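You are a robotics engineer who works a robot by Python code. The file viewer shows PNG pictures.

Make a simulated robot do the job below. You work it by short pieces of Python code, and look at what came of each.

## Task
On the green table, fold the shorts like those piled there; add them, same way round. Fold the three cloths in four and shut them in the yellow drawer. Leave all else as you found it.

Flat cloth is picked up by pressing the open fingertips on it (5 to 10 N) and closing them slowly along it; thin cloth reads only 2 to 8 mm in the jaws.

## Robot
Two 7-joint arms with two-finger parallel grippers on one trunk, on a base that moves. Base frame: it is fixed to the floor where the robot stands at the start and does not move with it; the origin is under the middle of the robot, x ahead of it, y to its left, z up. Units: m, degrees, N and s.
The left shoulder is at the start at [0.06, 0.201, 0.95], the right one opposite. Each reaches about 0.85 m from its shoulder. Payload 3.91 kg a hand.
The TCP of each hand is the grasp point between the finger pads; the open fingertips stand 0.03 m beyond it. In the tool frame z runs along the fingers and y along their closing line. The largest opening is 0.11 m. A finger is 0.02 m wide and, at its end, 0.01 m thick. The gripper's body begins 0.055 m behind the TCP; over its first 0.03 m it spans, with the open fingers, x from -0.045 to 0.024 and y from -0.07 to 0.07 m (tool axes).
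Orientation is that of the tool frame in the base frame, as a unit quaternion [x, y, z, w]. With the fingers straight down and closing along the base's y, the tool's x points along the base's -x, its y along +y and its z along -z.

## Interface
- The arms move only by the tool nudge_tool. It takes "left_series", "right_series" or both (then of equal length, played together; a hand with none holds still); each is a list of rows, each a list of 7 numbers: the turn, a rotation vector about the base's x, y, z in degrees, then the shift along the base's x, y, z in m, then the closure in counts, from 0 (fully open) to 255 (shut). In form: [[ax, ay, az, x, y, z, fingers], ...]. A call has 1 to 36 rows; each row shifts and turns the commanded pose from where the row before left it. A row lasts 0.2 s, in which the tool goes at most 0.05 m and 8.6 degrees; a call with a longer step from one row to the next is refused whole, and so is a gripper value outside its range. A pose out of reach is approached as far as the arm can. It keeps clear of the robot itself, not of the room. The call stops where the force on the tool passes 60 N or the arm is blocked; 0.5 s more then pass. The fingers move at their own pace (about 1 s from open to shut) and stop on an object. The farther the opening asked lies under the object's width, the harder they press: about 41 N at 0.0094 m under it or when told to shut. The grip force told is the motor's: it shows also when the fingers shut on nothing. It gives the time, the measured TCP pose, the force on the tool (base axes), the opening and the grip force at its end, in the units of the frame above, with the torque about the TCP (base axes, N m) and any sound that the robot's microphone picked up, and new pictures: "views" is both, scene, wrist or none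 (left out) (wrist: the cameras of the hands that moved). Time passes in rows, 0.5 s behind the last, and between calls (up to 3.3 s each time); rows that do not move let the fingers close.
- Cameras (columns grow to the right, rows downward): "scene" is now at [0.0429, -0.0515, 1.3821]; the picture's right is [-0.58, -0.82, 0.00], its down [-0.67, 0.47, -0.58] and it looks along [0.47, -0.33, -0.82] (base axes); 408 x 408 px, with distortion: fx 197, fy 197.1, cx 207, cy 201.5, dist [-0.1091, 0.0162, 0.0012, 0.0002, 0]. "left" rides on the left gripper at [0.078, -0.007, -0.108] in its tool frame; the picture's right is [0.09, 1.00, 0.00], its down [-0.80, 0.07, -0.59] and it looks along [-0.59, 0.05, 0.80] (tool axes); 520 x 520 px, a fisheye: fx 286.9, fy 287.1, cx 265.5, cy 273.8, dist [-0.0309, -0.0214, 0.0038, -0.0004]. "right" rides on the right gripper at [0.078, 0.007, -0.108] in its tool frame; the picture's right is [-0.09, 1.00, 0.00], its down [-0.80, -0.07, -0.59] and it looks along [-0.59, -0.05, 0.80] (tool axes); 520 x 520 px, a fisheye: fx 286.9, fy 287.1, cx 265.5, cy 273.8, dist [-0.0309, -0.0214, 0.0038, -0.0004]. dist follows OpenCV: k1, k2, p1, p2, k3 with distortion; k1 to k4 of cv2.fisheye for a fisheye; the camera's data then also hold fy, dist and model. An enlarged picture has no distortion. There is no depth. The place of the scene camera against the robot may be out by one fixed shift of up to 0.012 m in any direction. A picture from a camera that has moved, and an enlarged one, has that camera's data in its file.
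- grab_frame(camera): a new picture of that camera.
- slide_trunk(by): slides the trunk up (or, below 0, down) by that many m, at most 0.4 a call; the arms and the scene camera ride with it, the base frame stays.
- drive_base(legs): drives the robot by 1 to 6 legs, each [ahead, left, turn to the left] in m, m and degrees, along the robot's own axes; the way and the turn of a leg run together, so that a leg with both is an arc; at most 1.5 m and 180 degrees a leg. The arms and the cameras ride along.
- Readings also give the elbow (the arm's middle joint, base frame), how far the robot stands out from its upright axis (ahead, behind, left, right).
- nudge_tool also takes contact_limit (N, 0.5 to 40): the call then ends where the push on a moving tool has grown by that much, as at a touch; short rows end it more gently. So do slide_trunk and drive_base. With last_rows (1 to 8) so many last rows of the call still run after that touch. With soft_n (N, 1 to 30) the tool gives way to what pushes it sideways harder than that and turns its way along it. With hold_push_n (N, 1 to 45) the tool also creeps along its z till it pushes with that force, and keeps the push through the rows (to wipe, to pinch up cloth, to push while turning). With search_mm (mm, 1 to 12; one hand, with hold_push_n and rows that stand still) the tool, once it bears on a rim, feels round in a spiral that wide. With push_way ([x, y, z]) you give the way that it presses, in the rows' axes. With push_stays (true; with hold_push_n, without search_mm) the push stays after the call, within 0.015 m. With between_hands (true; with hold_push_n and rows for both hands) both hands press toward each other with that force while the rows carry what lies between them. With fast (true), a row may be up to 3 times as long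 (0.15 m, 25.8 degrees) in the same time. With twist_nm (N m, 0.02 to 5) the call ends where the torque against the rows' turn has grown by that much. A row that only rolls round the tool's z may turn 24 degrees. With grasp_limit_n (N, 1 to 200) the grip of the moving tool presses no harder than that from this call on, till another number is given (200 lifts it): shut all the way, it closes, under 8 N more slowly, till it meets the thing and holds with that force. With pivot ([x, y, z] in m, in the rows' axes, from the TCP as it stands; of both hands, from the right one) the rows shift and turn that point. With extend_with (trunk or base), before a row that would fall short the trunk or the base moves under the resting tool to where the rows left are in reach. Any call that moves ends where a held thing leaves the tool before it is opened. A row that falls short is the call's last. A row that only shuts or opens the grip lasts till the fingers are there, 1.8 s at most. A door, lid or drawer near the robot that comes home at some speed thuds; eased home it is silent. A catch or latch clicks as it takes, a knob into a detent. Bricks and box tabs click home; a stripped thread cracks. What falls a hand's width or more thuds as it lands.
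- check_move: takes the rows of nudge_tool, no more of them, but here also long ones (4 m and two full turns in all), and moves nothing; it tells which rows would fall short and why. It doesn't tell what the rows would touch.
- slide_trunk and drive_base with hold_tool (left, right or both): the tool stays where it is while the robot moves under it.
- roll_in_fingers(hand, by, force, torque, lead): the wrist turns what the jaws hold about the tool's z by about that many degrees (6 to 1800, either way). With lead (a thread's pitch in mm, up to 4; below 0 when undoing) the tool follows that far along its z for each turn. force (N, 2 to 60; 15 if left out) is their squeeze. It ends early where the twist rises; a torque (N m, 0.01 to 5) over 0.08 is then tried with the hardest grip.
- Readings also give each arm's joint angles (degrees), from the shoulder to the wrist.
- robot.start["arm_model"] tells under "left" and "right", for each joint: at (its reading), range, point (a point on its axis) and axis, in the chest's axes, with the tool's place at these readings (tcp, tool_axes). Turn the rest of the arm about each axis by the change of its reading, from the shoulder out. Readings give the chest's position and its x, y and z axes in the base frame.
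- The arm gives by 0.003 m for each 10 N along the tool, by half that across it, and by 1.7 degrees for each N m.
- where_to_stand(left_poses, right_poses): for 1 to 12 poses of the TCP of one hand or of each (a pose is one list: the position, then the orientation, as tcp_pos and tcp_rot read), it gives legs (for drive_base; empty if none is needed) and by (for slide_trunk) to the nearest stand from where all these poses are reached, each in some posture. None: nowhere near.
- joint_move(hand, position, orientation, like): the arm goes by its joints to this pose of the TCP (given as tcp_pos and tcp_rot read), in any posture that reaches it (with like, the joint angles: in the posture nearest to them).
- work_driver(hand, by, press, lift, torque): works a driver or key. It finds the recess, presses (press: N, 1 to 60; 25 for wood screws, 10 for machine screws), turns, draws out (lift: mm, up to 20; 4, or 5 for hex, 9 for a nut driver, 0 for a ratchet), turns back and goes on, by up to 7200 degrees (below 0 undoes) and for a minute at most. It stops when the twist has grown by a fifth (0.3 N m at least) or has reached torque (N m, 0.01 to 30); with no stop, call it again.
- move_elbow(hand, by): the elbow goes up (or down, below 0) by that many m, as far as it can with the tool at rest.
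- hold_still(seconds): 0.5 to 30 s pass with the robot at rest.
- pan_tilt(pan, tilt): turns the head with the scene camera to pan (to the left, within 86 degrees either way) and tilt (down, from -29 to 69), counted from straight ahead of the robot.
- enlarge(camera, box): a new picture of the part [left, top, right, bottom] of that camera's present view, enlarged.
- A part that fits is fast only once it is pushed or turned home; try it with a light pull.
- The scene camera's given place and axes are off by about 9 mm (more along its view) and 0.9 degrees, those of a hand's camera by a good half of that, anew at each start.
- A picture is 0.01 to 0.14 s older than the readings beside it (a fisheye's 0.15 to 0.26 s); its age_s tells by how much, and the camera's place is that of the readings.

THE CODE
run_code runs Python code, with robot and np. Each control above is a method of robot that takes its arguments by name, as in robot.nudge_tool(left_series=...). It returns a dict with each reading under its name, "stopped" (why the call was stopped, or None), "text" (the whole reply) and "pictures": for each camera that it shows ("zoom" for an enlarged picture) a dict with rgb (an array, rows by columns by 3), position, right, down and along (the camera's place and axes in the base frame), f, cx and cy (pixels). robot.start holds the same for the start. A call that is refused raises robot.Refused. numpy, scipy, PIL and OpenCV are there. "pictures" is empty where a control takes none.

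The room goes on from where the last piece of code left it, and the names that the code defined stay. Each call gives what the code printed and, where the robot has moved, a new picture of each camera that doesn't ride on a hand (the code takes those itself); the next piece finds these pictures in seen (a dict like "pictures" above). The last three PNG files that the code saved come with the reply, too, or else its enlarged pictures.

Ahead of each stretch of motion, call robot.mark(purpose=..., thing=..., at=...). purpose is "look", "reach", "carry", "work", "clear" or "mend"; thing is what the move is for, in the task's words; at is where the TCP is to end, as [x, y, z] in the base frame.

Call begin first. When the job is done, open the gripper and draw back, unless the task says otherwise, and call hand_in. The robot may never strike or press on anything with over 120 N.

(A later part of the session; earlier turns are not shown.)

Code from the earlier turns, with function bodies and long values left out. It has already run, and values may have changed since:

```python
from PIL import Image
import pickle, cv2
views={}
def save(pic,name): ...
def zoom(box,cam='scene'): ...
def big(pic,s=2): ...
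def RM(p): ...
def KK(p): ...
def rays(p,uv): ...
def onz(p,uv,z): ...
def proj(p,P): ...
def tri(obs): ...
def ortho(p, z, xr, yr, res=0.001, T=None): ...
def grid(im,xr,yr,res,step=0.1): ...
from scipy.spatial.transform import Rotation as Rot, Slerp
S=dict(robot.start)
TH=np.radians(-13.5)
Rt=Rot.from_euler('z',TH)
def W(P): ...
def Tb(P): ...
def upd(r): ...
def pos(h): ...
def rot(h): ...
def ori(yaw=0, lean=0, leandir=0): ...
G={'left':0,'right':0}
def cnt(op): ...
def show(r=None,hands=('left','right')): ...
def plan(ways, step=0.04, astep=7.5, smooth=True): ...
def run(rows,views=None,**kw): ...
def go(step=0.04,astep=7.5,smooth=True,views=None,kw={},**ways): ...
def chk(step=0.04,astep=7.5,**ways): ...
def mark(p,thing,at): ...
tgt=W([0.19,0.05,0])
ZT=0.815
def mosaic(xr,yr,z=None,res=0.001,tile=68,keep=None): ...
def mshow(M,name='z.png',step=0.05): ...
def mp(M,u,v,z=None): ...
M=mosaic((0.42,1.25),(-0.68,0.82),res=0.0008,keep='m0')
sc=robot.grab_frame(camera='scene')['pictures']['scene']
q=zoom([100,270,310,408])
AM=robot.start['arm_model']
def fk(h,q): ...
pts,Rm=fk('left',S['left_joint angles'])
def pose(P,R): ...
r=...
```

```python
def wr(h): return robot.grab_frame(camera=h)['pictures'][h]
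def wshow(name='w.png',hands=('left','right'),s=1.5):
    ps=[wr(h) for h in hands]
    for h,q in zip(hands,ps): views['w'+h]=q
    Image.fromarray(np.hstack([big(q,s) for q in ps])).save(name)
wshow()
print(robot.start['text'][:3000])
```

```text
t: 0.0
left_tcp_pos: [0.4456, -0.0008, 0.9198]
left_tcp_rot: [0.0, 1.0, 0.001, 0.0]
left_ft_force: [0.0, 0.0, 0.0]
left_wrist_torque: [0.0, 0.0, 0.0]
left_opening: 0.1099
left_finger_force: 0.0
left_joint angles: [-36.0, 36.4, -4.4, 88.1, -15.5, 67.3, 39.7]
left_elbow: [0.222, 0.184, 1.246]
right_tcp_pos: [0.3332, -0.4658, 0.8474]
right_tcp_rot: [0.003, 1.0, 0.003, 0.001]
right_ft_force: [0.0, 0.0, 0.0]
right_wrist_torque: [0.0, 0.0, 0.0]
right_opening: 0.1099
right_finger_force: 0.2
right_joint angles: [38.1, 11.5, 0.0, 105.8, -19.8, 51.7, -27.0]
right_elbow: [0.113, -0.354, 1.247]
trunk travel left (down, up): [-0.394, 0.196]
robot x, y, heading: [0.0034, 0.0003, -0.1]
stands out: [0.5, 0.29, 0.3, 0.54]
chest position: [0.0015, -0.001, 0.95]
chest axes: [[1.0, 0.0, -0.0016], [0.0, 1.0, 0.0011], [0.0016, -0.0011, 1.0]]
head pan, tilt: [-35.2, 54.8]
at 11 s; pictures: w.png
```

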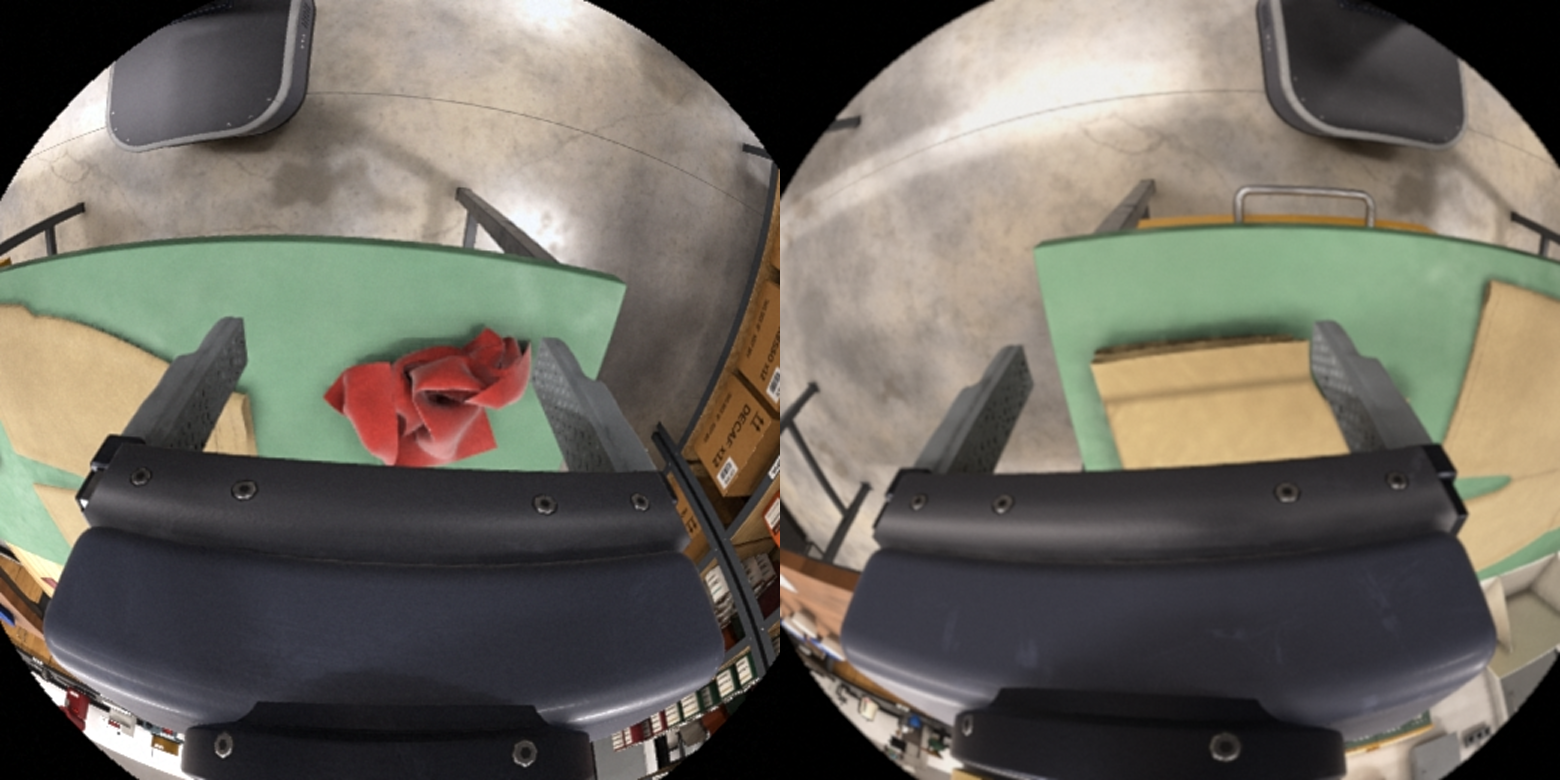

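```python
CAL=[]
def snap(name,P,size=68):
    sc=robot.grab_frame(camera='scene')['pictures']['scene']
    u,v=proj(sc,W(P))[0]; u=float(np.clip(u-size/2,0,408-size)); v=float(np.clip(v-size/2,0,408-size))
    q=zoom([u,v,u+size,v+size]); q['S']={k:S[k] for k in S if k!='arm_model'}; views[name]=q; return q
snap('cL0',pos('left')); snap('cR0',pos('right'))
for i,P in enumerate([(0.522,0.693,ZT),(1.172,0.67,ZT),(1.148,-0.527,ZT),(0.502,-0.529,ZT)]): snap('tc%d'%i,P)
mark('reach','shorts',[0.58,-0.36,1.12])
r=go(right=[([0.58,-0.36,1.12],ori(75))]); show(r)
snap('cR1',pos('right'))
wshow(hands=('right',),s=2)
```

```text
left pos [0.5228 0.4924 1.0422] z [-0.  0. -1.] y [0. 1. 0.] F [-0.1 -0.3 -0.1] open 0.1099 grip 0.2 q [17.0, 11.6, -24.4, 105.9, -13.5, 51.0, -33.1]
right pos [ 0.5797 -0.3603  1.1203] z [-0. -0. -1.] y [-0.97  0.26  0.  ] F [-0.2 -0.  -0.3] open 0.1099 grip 0.0 q [30.2, 8.6, 13.2, 99.6, -23.0, 67.6, -84.3]
t 14.1 base [0.194 0.027] -13.9 chest z 1.1396 out [0.46, 0.29, 0.54, 0.48]
NOTE: ["right joints allow a turn about the tool's z of: [260.0, -90.0]"]
at 14 s; pictures: scene, w.png
```

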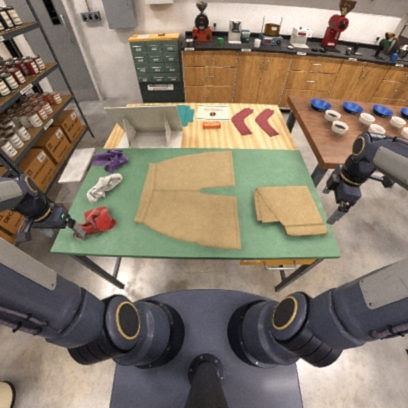

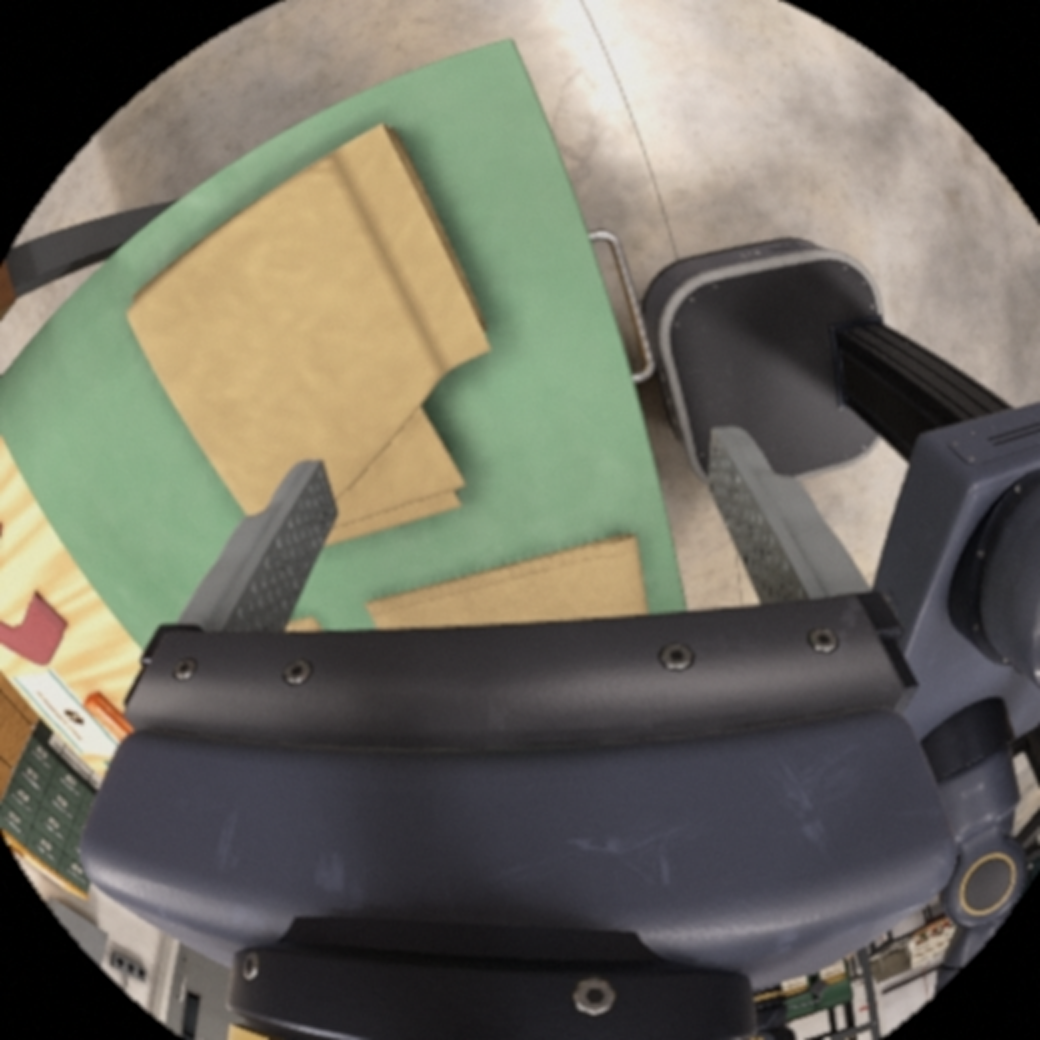

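```python
q=views['wright']; views['wr1']=q; c=Tb(q['position'])-[0.194,0.027,0]
for uv in [(950,485),(918,436),(880,580),(1035,405)]:
    d=Tb(rays(q,np.array(uv)/2)[0]); t=(-0.235-c[1])/d[1]; print(uv,(c+d*t).round(3))
for uv in [(838,328),(843,402),(915,452)]:
    d=Tb(rays(q,np.array(uv)/2)[0]); 
    print(uv,[(c+d*(y-c[1])/d[1]).round(3) for y in (-0.07,0.07)])
ims=[big(views[k],1.5) for k in ('cL0','cR0','cR1')]
Image.fromarray(np.hstack(ims)).save('z.png')
ims=[views['tc%d'%i]['rgb'] for i in range(4)]
Image.fromarray(np.hstack(ims)).save('z2.png')
```

```text
(950, 485) [ 0.151 -0.235  0.97 ]
(918, 436) [ 0.137 -0.235  0.906]
(880, 580) [ 0.24  -0.235  1.026]
(1035, 405) [-0.004 -0.235  0.911]
(838, 328) [array([-0.122, -0.07 ,  0.25 ]), array([-0.295,  0.07 , -0.101])]
(843, 402) [array([ 0.024, -0.07 ,  0.535]), array([-0.096,  0.07 ,  0.286])]
(915, 452) [array([ 0.001, -0.07 ,  0.701]), array([-0.128,  0.07 ,  0.511])]
at 14 s; pictures: z.png, z2.png
```

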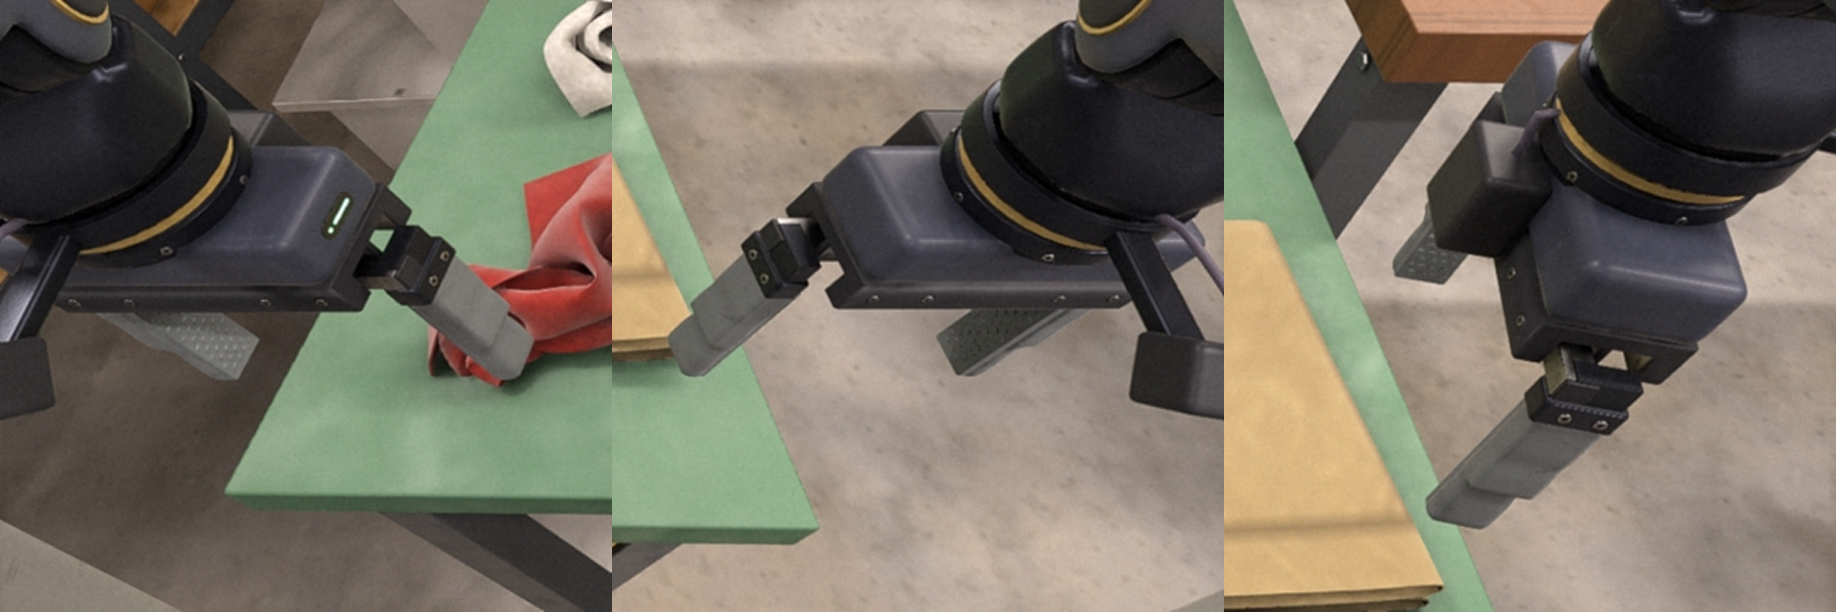

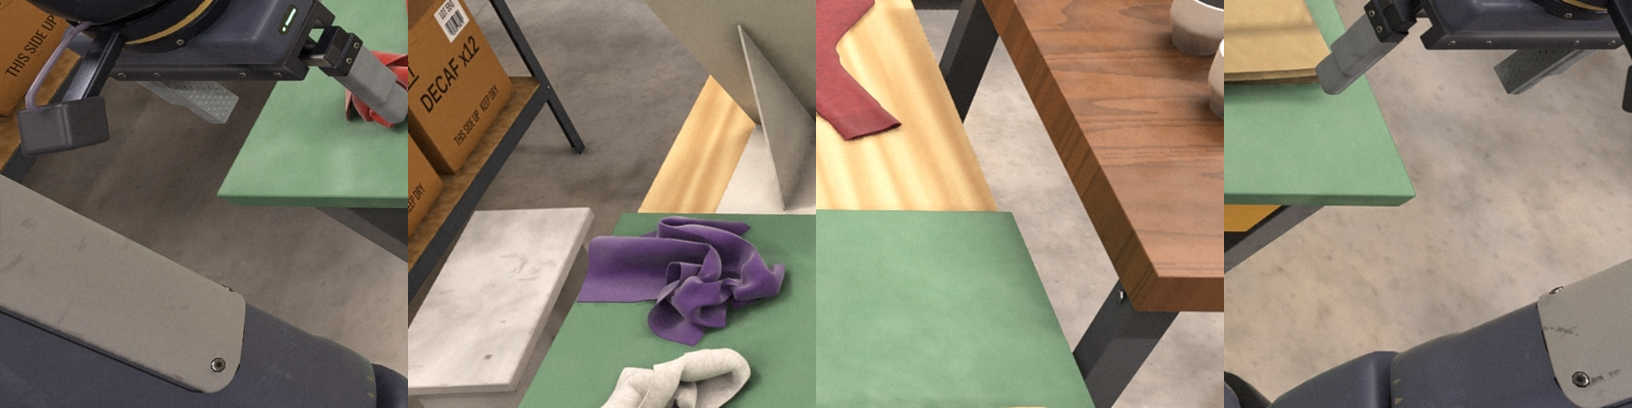

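```python
from scipy.optimize import least_squares
def toolpt(Sd,h,p): return np.array(Sd[h+'_tcp_pos'])+Rot.from_quat(Sd[h+'_tcp_rot']).apply(p)
def corr(p,x):
    q=dict(p); R=RM(p); R2=R@Rot.from_rotvec(x[:3]).as_matrix()
    q['position']=np.array(p['position'])+R@x[3:6]; q['right'],q['down'],q['along']=R2.T; return q
FO=[('cL0','left',(-0.01,0.055,0.03),(259/1.5,341/1.5)),('cL0','left',(0.01,0.055,0.03),(238/1.5,379/1.5)),
    ('cR0','right',(-0.01,-0.055,0.03),(328/1.5,340/1.5)),('cR0','right',(0.01,-0.055,0.03),(345/1.5,374/1.5)),
    ('cR1','right',(-0.01,-0.055,0.03),(170/1.5,274/1.5)),('cR1','right',(0.01,-0.055,0.03),(217/1.5,283/1.5))]
TO=[('tc0',0,(218,194)),('tc1',1,(215,212)),('tc2',2,(195,212)),('tc3',3,(191,197))]
WO=[('wleft',0,(626/1.5,284/1.5)),('wr1',3,(513/2,40/2))]
ZK=None
def corners(t):
    cu,cv_,a,D,Wd,z=t; R=Rot.from_euler('z',a)
    return W(R.apply([[-D/2,Wd/2,0],[D/2,Wd/2,0],[D/2,-Wd/2,0],[-D/2,-Wd/2,0]])+[cu,cv_,z])
def resid(x):
    e=[]; C=corners(x[6:12])
    for k,h,p_,uv in FO: e+=list((proj(corr(views[k],x[:6]),toolpt(views[k]['S'],h,p_))[0]-uv)/3)
    for k,i,uv in TO: e+=list((proj(corr(views[k],x[:6]),C[i])[0]-uv)/1.5)
    for k,i,uv in WO: e+=list((proj(views[k],C[i])[0]-uv)/3.5)
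    e+=list(x[:3]/np.radians(0.8))+list(x[3:6]/0.008)
    if ZK: e.append((x[11]-ZK)/0.0005)
    return np.array(e)
sol=least_squares(resid,np.r_[np.zeros(6),0.84,0.07,0,0.65,1.2,0.815]); X=sol.x
print(np.degrees(X[:3]).round(2),X[3:6].round(4),X[6:].round(4),np.degrees(X[8])); print(sol.fun.round(1)); print(Tb(corners(X[6:12])).round(3))
```

```text
[1.2  0.26 0.05] [ 0.002  -0.0003 -0.0127] [ 0.8767  0.0708 -0.02    0.6922  1.2676  0.802 ] -1.147704982877946
[-0.1 -0.8 -0.5  0.1 -1.  -1.   0.1  0.6  0.3  0.4  1.1  0.5 -0.1  0.5
  0.3  0.3  0.6 -0.4 -0.4 -0.2  0.3  1.2  0.5 -0.3  1.5  0.3  0.1  0.3
 -0.  -1.6]
[[ 0.543  0.711  0.802]
 [ 1.235  0.697  0.802]
 [ 1.21  -0.57   0.802]
 [ 0.518 -0.556  0.802]]
at 14 s; pictures: none, as the robot has not moved
```

```python
ZT=0.803
def zoom(box,cam='scene'):
    q=robot.enlarge(camera=cam,box=[float(b) for b in box])['pictures']['zoom']
    return corr(q,X[:6]) if cam=='scene' else q
def scene(): return corr(robot.grab_frame(camera='scene')['pictures']['scene'],X[:6])
def mosaic(xr,yr,z=None,res=0.001,tile=68,keep=None):
    z=ZT if z is None else z
    sc=scene()
    xs=np.arange(xr[1],xr[0],-res); ys=np.arange(yr[1],yr[0],-res)
    X_,Y=np.meshgrid(xs,ys,indexing='ij'); P=W(np.c_[X_.ravel(),Y.ravel(),np.full(X_.size,z)])
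    uv=proj(sc,P); ok=(uv>=0).all(1)&(uv<408).all(1)
    lo=np.floor(uv[ok].min(0)); hi=np.ceil(uv[ok].max(0))
    acc=np.zeros(X_.shape+(3,),np.float32); wt=np.zeros(X_.shape,np.float32)
    st=tile-10; pics=[]
    for v0 in np.arange(lo[1]-5,hi[1]-3,st):
        for u0 in np.arange(lo[0]-5,hi[0]-3,st):
            u1=float(np.clip(u0,0,408-tile)); v1=float(np.clip(v0,0,408-tile))
            m=ok&(uv[:,0]>=u1)&(uv[:,0]<u1+tile)&(uv[:,1]>=v1)&(uv[:,1]<v1+tile)
            if not m.any(): continue
            q=zoom([u1,v1,u1+tile,v1+tile]); pics.append(q)
            w=proj(q,P).reshape(X_.shape+(2,)).astype(np.float32)
            ww=np.clip(np.minimum(np.minimum(w[...,0],407-w[...,0]),np.minimum(w[...,1],407-w[...,1]))/40,0,1)
            acc+=cv2.remap(q['rgb'],w[...,0],w[...,1],cv2.INTER_CUBIC)*ww[...,None]; wt+=ww
    im=(acc/np.maximum(wt,1e-6)[...,None]).clip(0,255).astype(np.uint8)
    M=dict(im=im,xr=xr,yr=yr,res=res,z=z,cam=Tb(sc['position']),pics=pics)
    if keep: views[keep]=M
    return M
M=mosaic((0.45,1.28),(-0.65,0.85),res=0.001,keep='m1'); mshow(M,step=0.1)
```

```text
at 14 s; pictures: z.png
```

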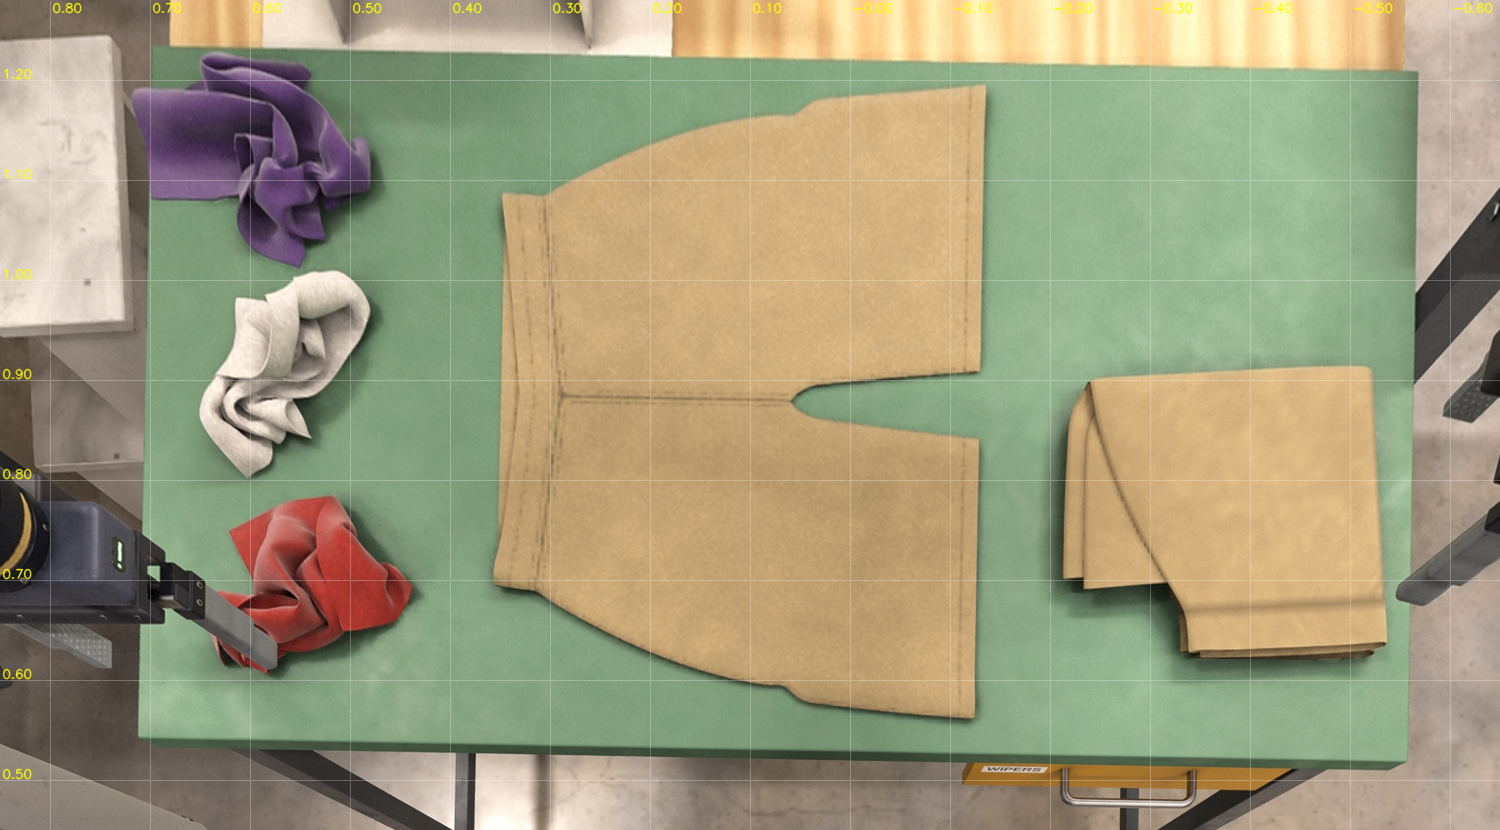

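```python
def base():
    b=S['robot x, y, heading']; return Tb([b[0],b[1],0])[:2], b[2]-np.degrees(TH)
def drive_to(u,v,hd=0,**kw):
    (bu,bv),a=base(); d=Rot.from_euler('z',-a,degrees=True).apply([u-bu,v-bv,0])
    t=hd-a
    if abs(t)<1.5: t=0
    return upd(robot.drive_base(legs=[[float(d[0]),float(d[1]),float(t)]],**kw))
mark('reach','shorts',pos('right')+[0.326,0.073,0])
r=drive_to(0.52,0.10); show(r)
wl=[([0.98,0.42,0.98],None,80),([1.07,0.315,0.89],ori(0),cnt(0.055))]
wrr=[([1.08,-0.17,1.02],ori(145),80),([1.176,-0.102,0.89],ori(180),cnt(0.055))]
print(chk(left=wl,right=wrr))
```

```text
left pos [0.8478 0.5668 1.042 ] z [-0. -0. -1.] y [ 0.  1. -0.] F [ 0.1  0.1 -0.2] open 0.1099 grip 0.0 q [17.0, 11.6, -24.4, 105.9, -13.5, 51.0, -33.1]
right pos [ 0.9071 -0.2856  1.1203] z [-0. -0. -1.] y [-0.97  0.26  0.  ] F [-0.1  0.1 -0.2] open 0.1099 grip 0.0 q [30.2, 8.4, 13.2, 99.7, -22.9, 67.5, -84.4]
t 16.7 base [0.521 0.099] -13.7 chest z 1.1395 out [0.46, 0.29, 0.54, 0.48]
every row is in reach
at 17 s; pictures: scene
```

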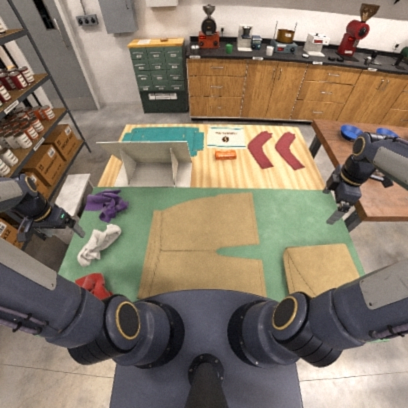

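```python
M2=mosaic((0.45,1.28),(-0.65,0.85),res=0.001,keep='m2'); mshow(M2,step=0.1)
def match(A,B,u,v,w=30,s=30):
    a=A['im'][v-w:v+w,u-w:u+w]; b=B['im'][v-w-s:v+w+s,u-w-s:u+w+s]
    m=cv2.matchTemplate(b,a,cv2.TM_CCOEFF_NORMED); _,mx,_,l=cv2.minMaxLoc(m); return l[0]-s,l[1]-s,round(mx,2)
def trim(A,a,B,b):
    A_=np.zeros((3,3));bb=np.zeros(3)
    for M_,uv in((A,a),(B,b)):
        d=mp(M_,*uv)-M_['cam']; d/=np.linalg.norm(d); Q=np.eye(3)-np.outer(d,d); A_+=Q; bb+=Q@M_['cam']
    return np.linalg.solve(A_,bb)
for nm,u,v in [('waist far',503,193),('hem far',985,86),('hem in',980,372),('crotch',792,402),('pile FR',1371,367),('pile FL',1090,381),('tableFR',1417,71)]:
    du,dv,c=match(views['m1'],M2,u,v); print(nm,du,dv,c,trim(views['m1'],(u,v),M2,(u+du,v+dv)).round(4))
```

```text
waist far 1 0 0.97 [1.0868 0.3464 0.8032]
hem far 1 -4 0.93 [ 1.2032 -0.1373  0.7959]
hem in 1 -2 0.97 [ 0.9112 -0.1313  0.7996]
crotch 0 -2 0.95 [0.8817 0.058  0.7985]
pile FR 4 10 0.94 [ 0.8921 -0.5043  0.8279]
pile FL 3 7 0.86 [ 0.8844 -0.2346  0.8207]
tableFR 30 -30 0.05 [ 1.2383 -0.5912  0.7911]
at 17 s; pictures: z.png
```

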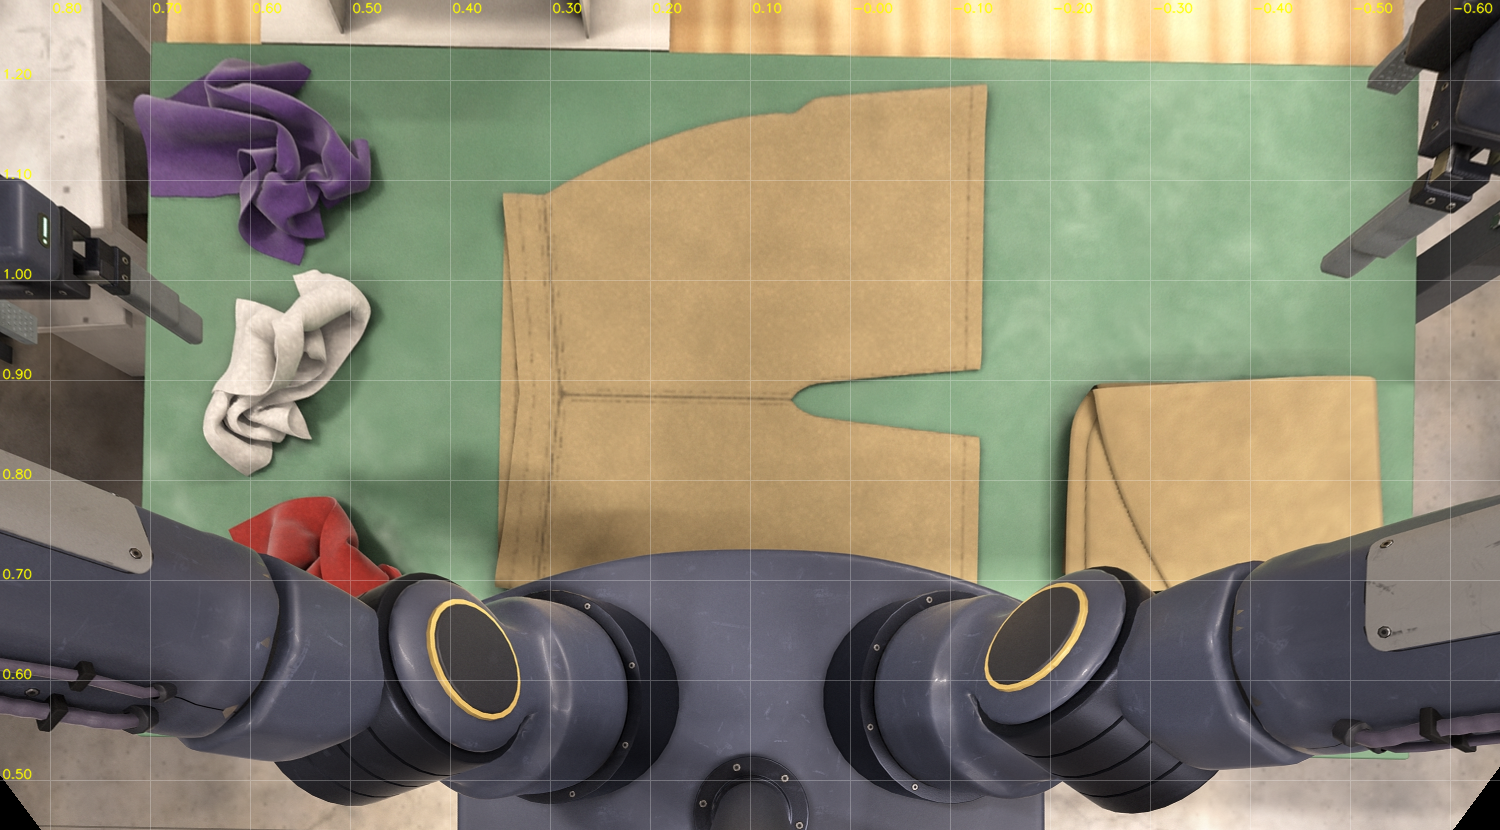

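```python
ZT=0.801
wl=[([0.98,0.42,0.98],None,80),([1.070,0.309,0.865],ori(0),cnt(0.055))]
wrr=[([1.08,-0.17,1.02],ori(145),80),([1.176,-0.098,0.865],ori(180),cnt(0.055))]
mark('reach','shorts',wrr[-1][0])
r=go(left=wl,right=wrr); show(r)
def wortho(h,xr,yr,z=None,res=0.0005,step=0.02):
    q=wr(h); views['w'+h]=q
    im=grid(ortho(q,ZT if z is None else z,xr,yr,res,T=W),xr,yr,res,step)
    return im
def around(h,d=0.1,z=None,res=0.0004):
    p_=pos(h); xr=(p_[0]-d,p_[0]+d); yr=(p_[1]-d,p_[1]+d); im=wortho(h,xr,yr,z,res)
    R=rot(h)
    for s in (1,-1):
        c=[p_+R.apply([a,s*(S[h+'_opening']/2+b),0.03]) for a,b in((-.01,0),(.01,0),(.01,.01),(-.01,.01))]
        cv2.polylines(im,[np.array([[(yr[1]-k[1])/res,(xr[1]-k[0])/res] for k in c],np.int32)],True,(0,255,255),1)
    return im
def both(name='w.png',**k):
    ims=[around(h,**k) for h in('left','right')]; n=min(i.shape[0] for i in ims)
    top=np.hstack([i[:n] for i in ims]); bot=np.hstack([views['wleft']['rgb'],views['wright']['rgb']])
    bot=cv2.resize(bot,(top.shape[1],int(520*top.shape[1]/1040)))
    Image.fromarray(np.vstack([top,bot])).save(name)
both()
```

```text
left pos [1.0703 0.3091 0.8649] z [ 0.  0. -1.] y [-0.  1.  0.] F [-0.1  0.1  0. ] open 0.0543 grip 0.0 q [-6.3, 59.6, -15.7, 81.4, -10.7, 39.5, 6.6]
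right pos [ 1.1763 -0.0972  0.8653] z [ 0.  0. -1.] y [-0. -1. -0.] F [-0.1 -0.2  0.1] open 0.0551 grip 0.0 q [10.7, 76.1, 24.3, 45.8, -48.6, 66.6, -161.7]
t 20.8 base [0.521 0.099] -13.7 chest z 1.1396 out [0.76, 0.29, 0.29, 0.36]
NOTE: ["left joints allow a turn about the tool's z of: [210.0, -210.0]", "right joints allow a turn about the tool's z of: [360.0, -10.0]"]
at 21 s; pictures: scene, w.png
```

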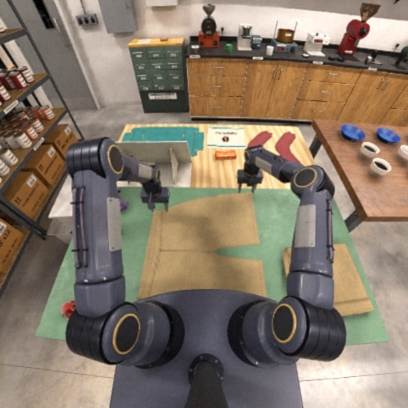

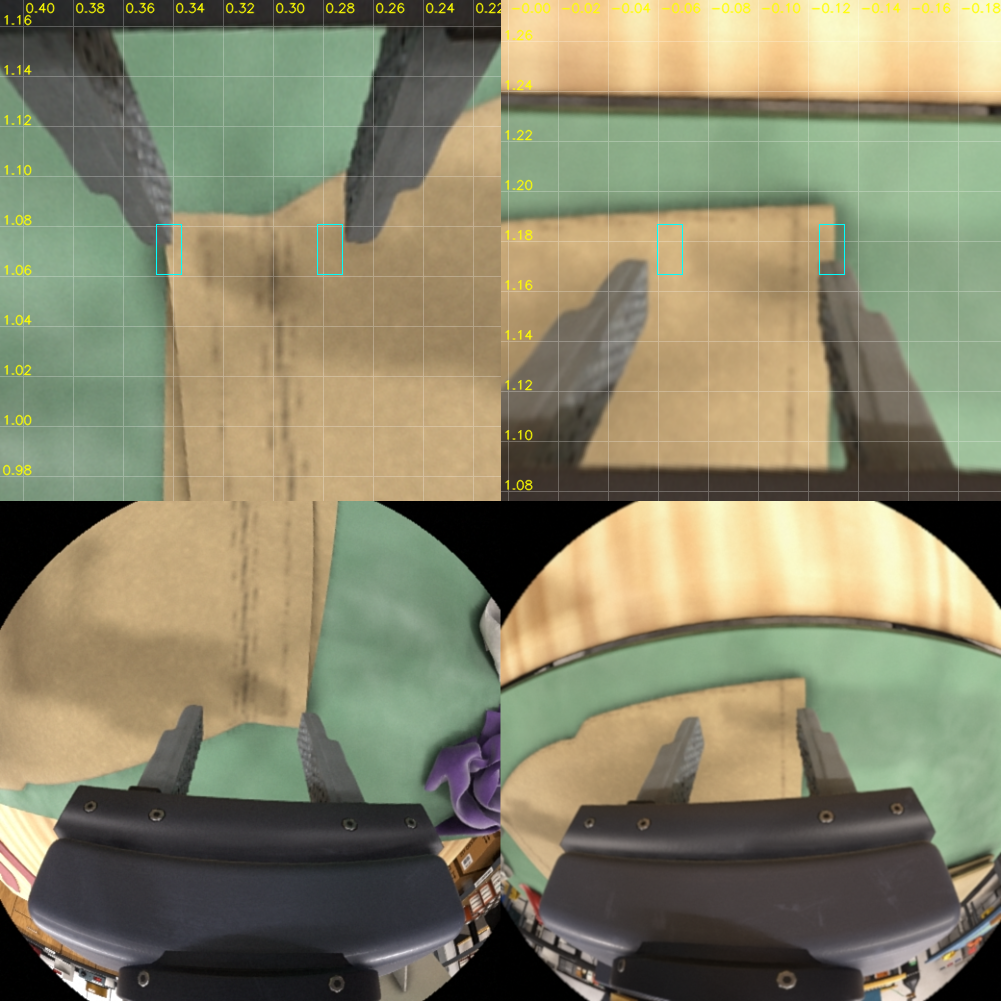

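```python
mark('reach','shorts',[1.176,-0.092,0.835])
r=go(left=[([1.070,0.303,0.848],),([1.070,0.303,0.825],)],right=[([1.176,-0.092,0.848],),([1.176,-0.092,0.825],)],step=[0.01,0.004],smooth=False,kw=dict(contact_limit=3)); show(r)
```

```text
STOPPED: stopped in row 8 (right hand): the force on the tool changed by as much as was asked; the commanded pose now lies on the row's line, as far along as the tool got
left pos [1.0697 0.3031 0.8344] z [ 0.  0. -1.] y [-0.  1.  0.] F [-0.1 -0.   1. ] open 0.0543 grip 0.2 q [-5.7, 63.8, -15.6, 80.1, -10.6, 36.7, 7.3]
right pos [ 1.1772 -0.0924  0.8341] z [ 0. -0. -1.] y [-0. -1.  0.] F [-0.5  0.2  1.2] open 0.0551 grip 0.1 q [10.6, 80.1, 23.4, 43.2, -49.0, 64.7, -162.0]
t 23.2 base [0.521 0.099] -13.7 chest z 1.1395 out [0.76, 0.29, 0.29, 0.36]
NOTE: ["left joints allow a turn about the tool's z of: [210.0, -210.0]", "right joints allow a turn about the tool's z of: [360.0, -10.0]", "stopped in row 8 (right hand): the force on the tool changed by as much as was asked; the commanded pose now lies on the row's line, as far along as the tool got"]
at 23 s; pictures: scene
```

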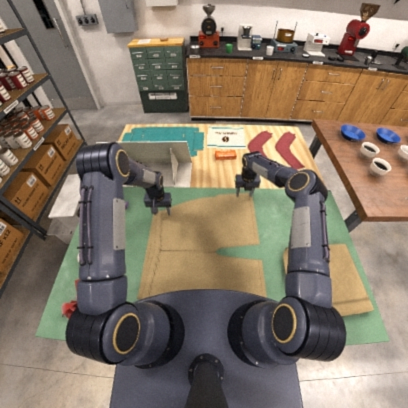

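```python
def pinch(shifts,F=7,n=10,pre=3,post=2,**kw):
    rows={}
    for h,s in shifts.items():
        g0=G[h]; d=list(map(float,W(np.array(s,float)/n)))
        rows[h]=[[0,0,0,0,0,0,g0]]*pre+[[0,0,0,*d,float(round(g0+(255-g0)*(i+1)/n))] for i in range(n)]+[[0,0,0,0,0,0,255.]]*post
    return run(rows,hold_push_n=F,**kw)
mark('work','shorts',pos('right')+[0,0.022,0])
r=pinch({'left':[0,-0.022,0],'right':[0,0.022,0]}); show(r)
wshow()
```

```text
left pos [1.0701 0.2821 0.834 ] z [ 0.01  0.01 -1.  ] y [-0.    1.    0.01] F [0.2 1.6 7.4] open 0.0078 grip 5.4 q [-8.2, 64.9, -15.9, 79.7, -10.3, 36.8, 9.7]
right pos [ 1.1768 -0.0711  0.8339] z [-0. -0. -1.] y [ 0. -1.  0.] F [-0.2 -1.2  6.1] open 0.0043 grip 41.1 q [8.5, 81.3, 23.3, 42.2, -48.7, 65.4, -160.7]
t 26.4 base [0.521 0.099] -13.7 chest z 1.1396 out [0.76, 0.29, 0.29, 0.34]
NOTE: ["left joints allow a turn about the tool's z of: [210.0, -210.0]", "right joints allow a turn about the tool's z of: [360.0, -10.0]"]
at 26 s; pictures: scene, w.png
```

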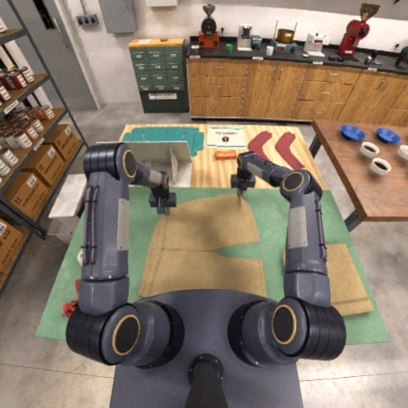

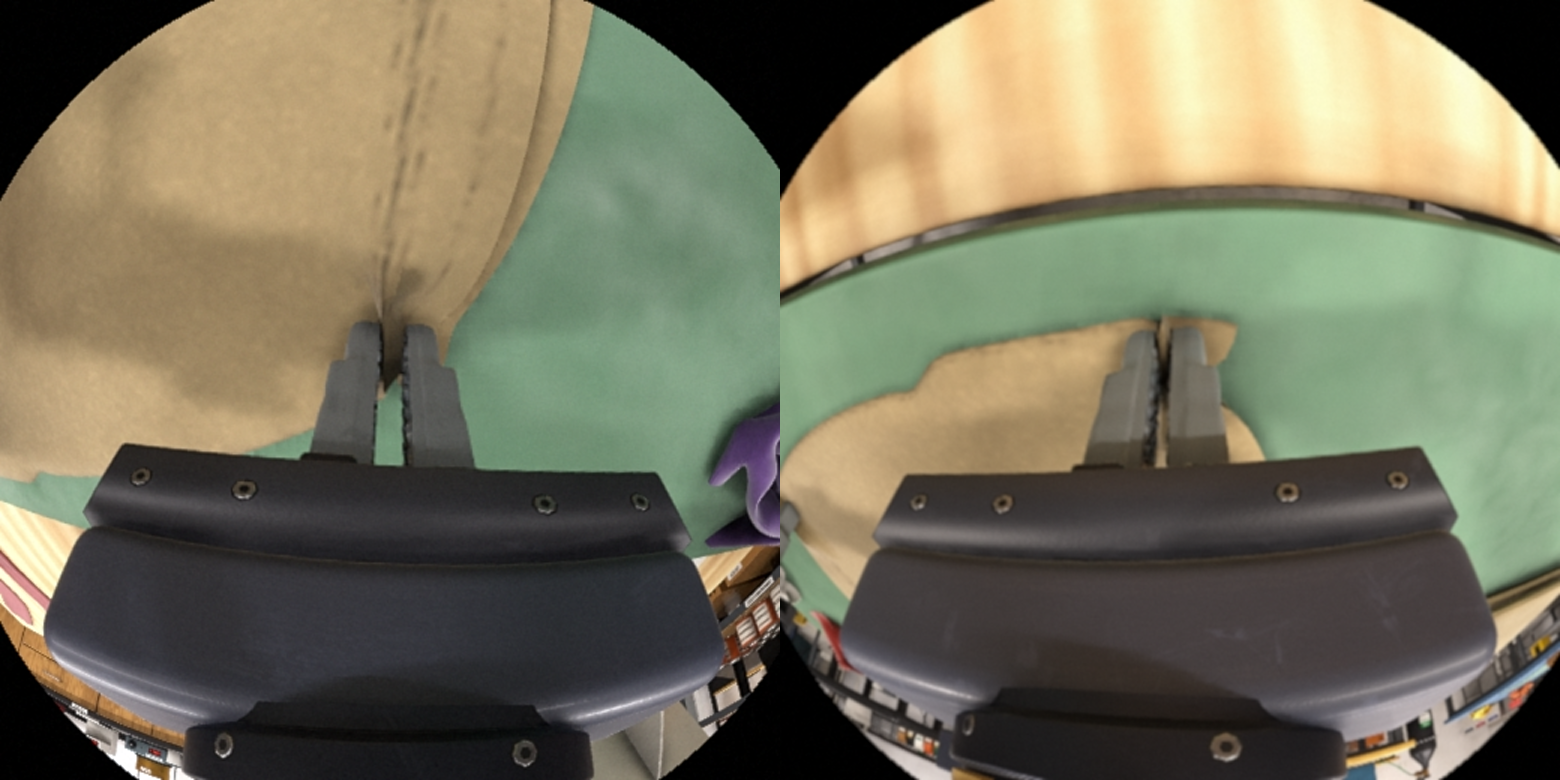

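```python
def T2(tip,R,d=0.03): return (np.array(tip,float)-R.apply([0,0,d]),R)
def tip(h): return pos(h)+rot(h).apply([0,0,0.03])
wl=[];wrr=[]
for s in (0.15,0.35,0.6,0.8,1.0):
    a=np.radians(35*s); b=np.radians(59*s); k=1-0.03*min(1,s*3)
    wl.append(T2([0.885+0.185*k*np.cos(a),0.282+0.002*s,0.804+0.185*k*np.sin(a)],ori(0,28*s)))
    wrr.append(T2([0.877+0.30*k*np.cos(b),-0.071+0.012*s,0.804+0.30*k*np.sin(b)],ori(180,28*s)))
print(chk(left=wl,right=wrr))
mark('work','shorts',wrr[-1][0])
r=go(left=wl,right=wrr,step=0.025); show(r)
wshow()
```

```text
every row is in reach
left pos [1.0173 0.2829 0.9309] z [ 0.47 -0.01 -0.88] y [ 0.    1.   -0.01] F [-0.2 -0.1 -0.1] open 0.0051 grip 40.9 q [-27.0, 45.9, -32.2, 116.4, -12.4, -4.4, 16.4]
right pos [ 1.0118 -0.0591  1.0772] z [ 0.47  0.01 -0.88] y [ 0.   -1.   -0.01] F [-0.9 -0.6  0.1] open 0.0041 grip 40.5 q [4.2, 22.1, 21.2, 113.4, -61.3, 36.3, -122.8]
t 29.5 base [0.521 0.099] -13.7 chest z 1.1395 out [0.52, 0.29, 0.3, 0.39]
NOTE: ["left joints allow a turn about the tool's z of: [290.0, -260.0]", "right joints allow a turn about the tool's z of: [360.0, -50.0]"]
at 30 s; pictures: scene, w.png
```

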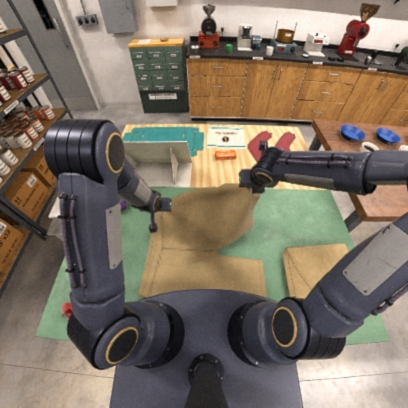

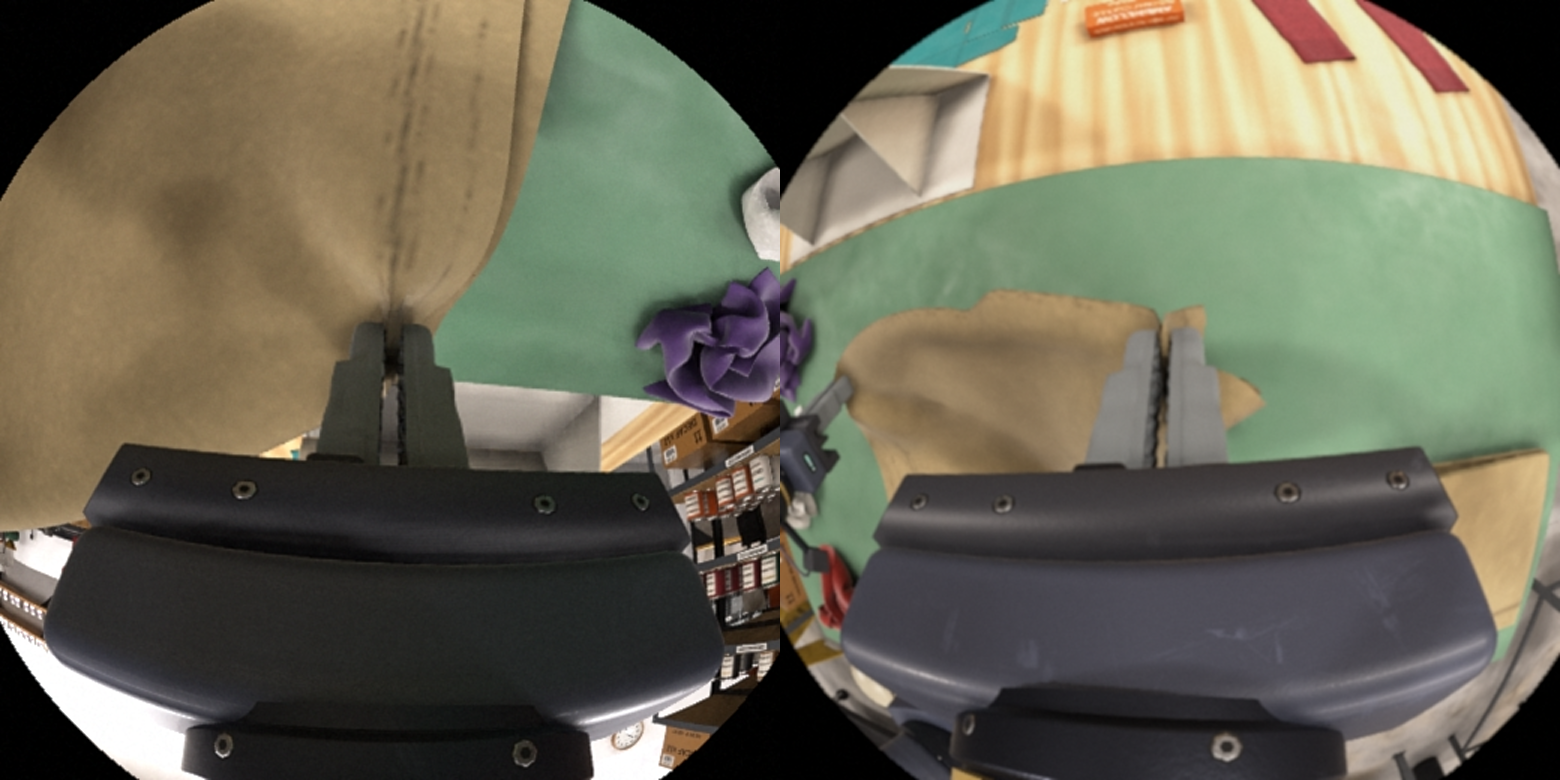

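```python
mark('work','shorts',pos('right')+[-0.29,0,0])
r=drive_to(0.521-0.29,0.104); show(r)
print(tip('left'),tip('right'))
wshow()
Image.fromarray(big(zoom([110,130,270,290]),2)).save('z.png')
```

```text
left pos [0.7285 0.2889 0.9295] z [ 0.46 -0.   -0.89] y [-0.  1. -0.] F [ 0.2 -0.6 -0.2] open 0.0051 grip 40.9 q [-26.6, 45.9, -31.9, 116.1, -12.6, -4.1, 16.2]
right pos [ 0.7254 -0.0538  1.0754] z [ 0.47  0.   -0.88] y [ 0. -1. -0.] F [-0.8 -0.9  0.2] open 0.0041 grip 41.2 q [3.9, 22.6, 21.1, 113.0, -61.5, 36.9, -122.7]
t 31.9 base [0.227 0.106] -13.2 chest z 1.1395 out [0.53, 0.29, 0.3, 0.39]
[0.74238209 0.28891933 0.90291794] [ 0.73947303 -0.05373201  1.04889915]
at 33 s; pictures: scene, w.png, z.png
```

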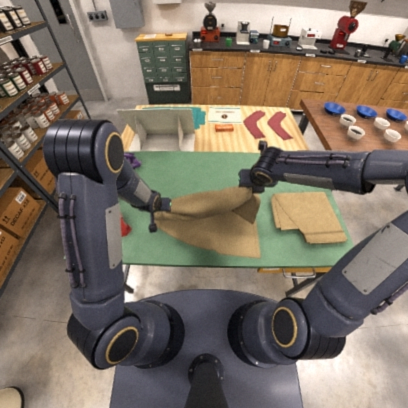

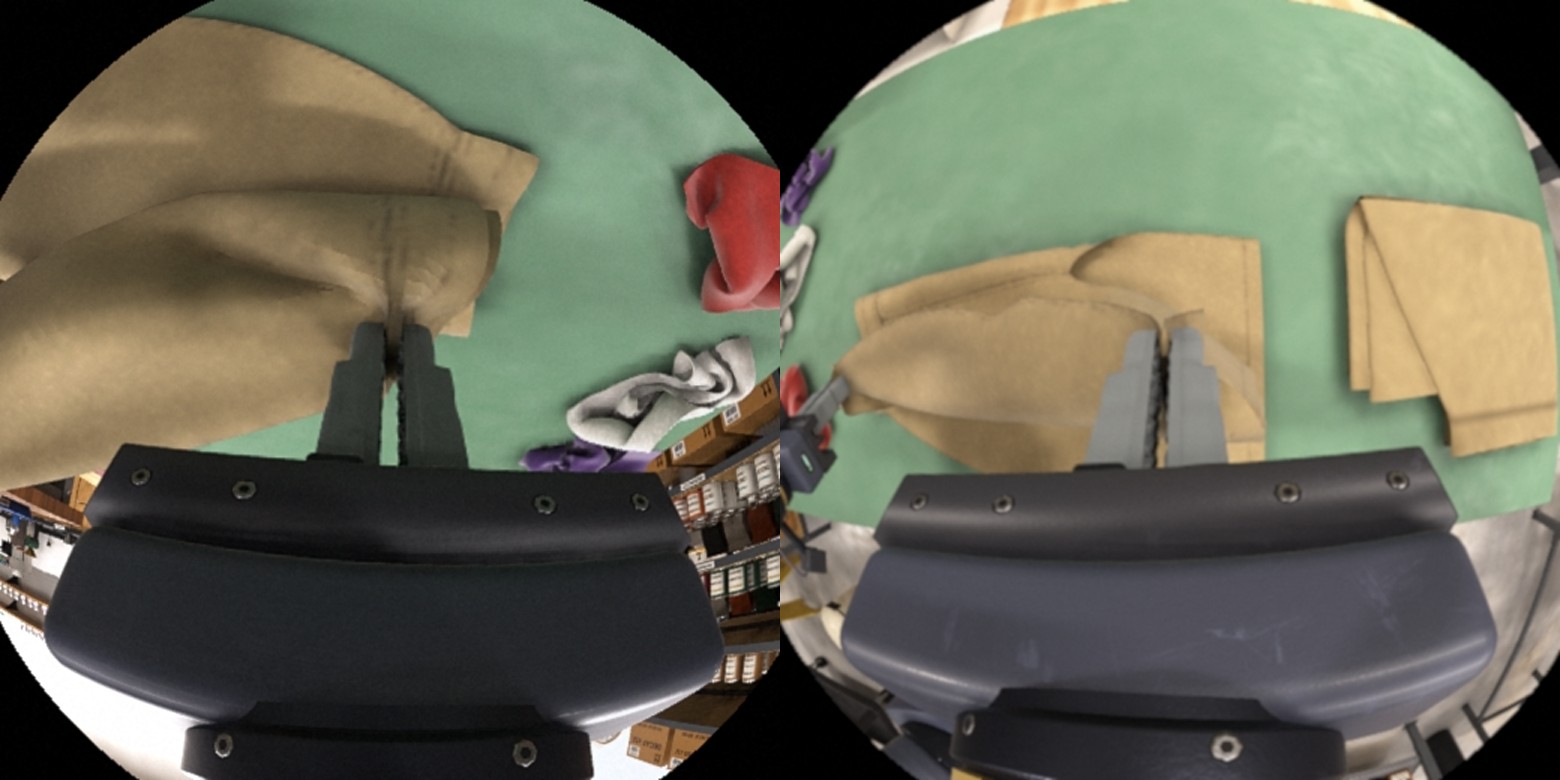

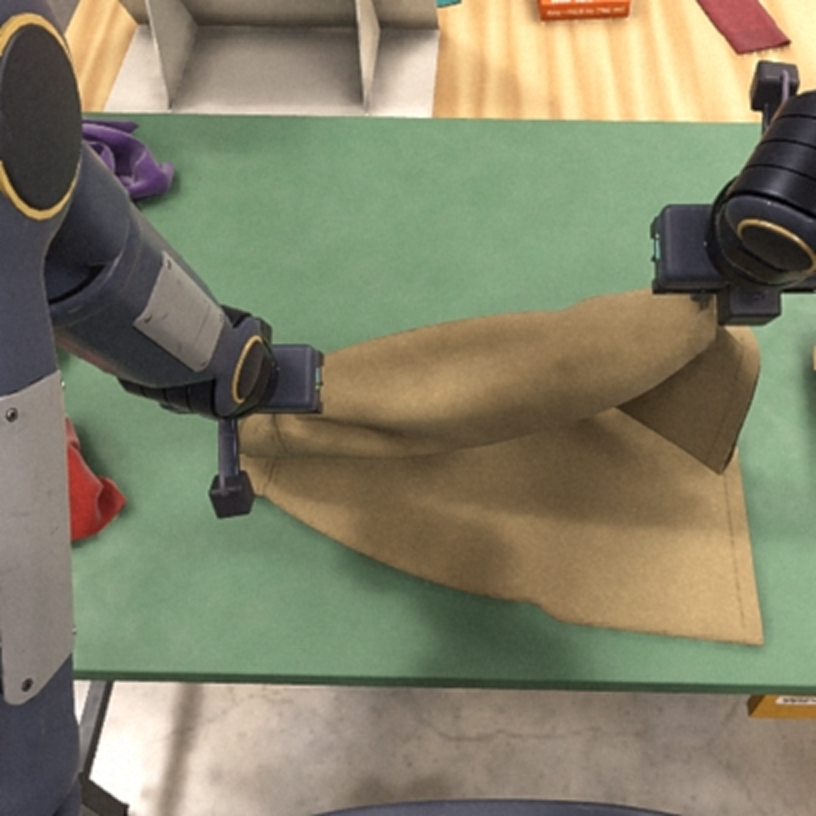

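```python
qs=zoom([110,130,270,290])
P,e=tri([(qs,(727/2,470/2)),(views['wright'],((1262-780)/1.5,440/1.5))]); print(Tb(P),e)
print(Tb(onz(qs,[(727/2,470/2),(762/2,643/2),(240/2,485/2)],0.805)))
a=zoom([260,120,400,320],'right'); b=zoom([215,175,285,245])
Image.fromarray(np.hstack([big(a),big(b)])).save('z.png')
```

```text
[ 0.6706593  -0.09621521  0.89861876] [0.007872435896180094, 0.007872435896180158]
[[ 0.72478476 -0.11406696  0.805     ]
 [ 0.56088093 -0.12012599  0.805     ]
 [ 0.7077676   0.3350302   0.805     ]]
Traceback (most recent call last):
  File "code22", line 6, in <module>
    Image.fromarray(np.hstack([big(a),big(b)])).save('z.png')
                    ~~~~~~~~~^^^^^^^^^^^^^^^^^
ValueError: all the input array dimensions except for the concatenation axis must match exactly, but along dimension 0, the array at index 0 has size 1040 and the array at index 1 has size 816
at 34 s; pictures: 148_zoom.png, 149_zoom.png, 150_zoom.png
```

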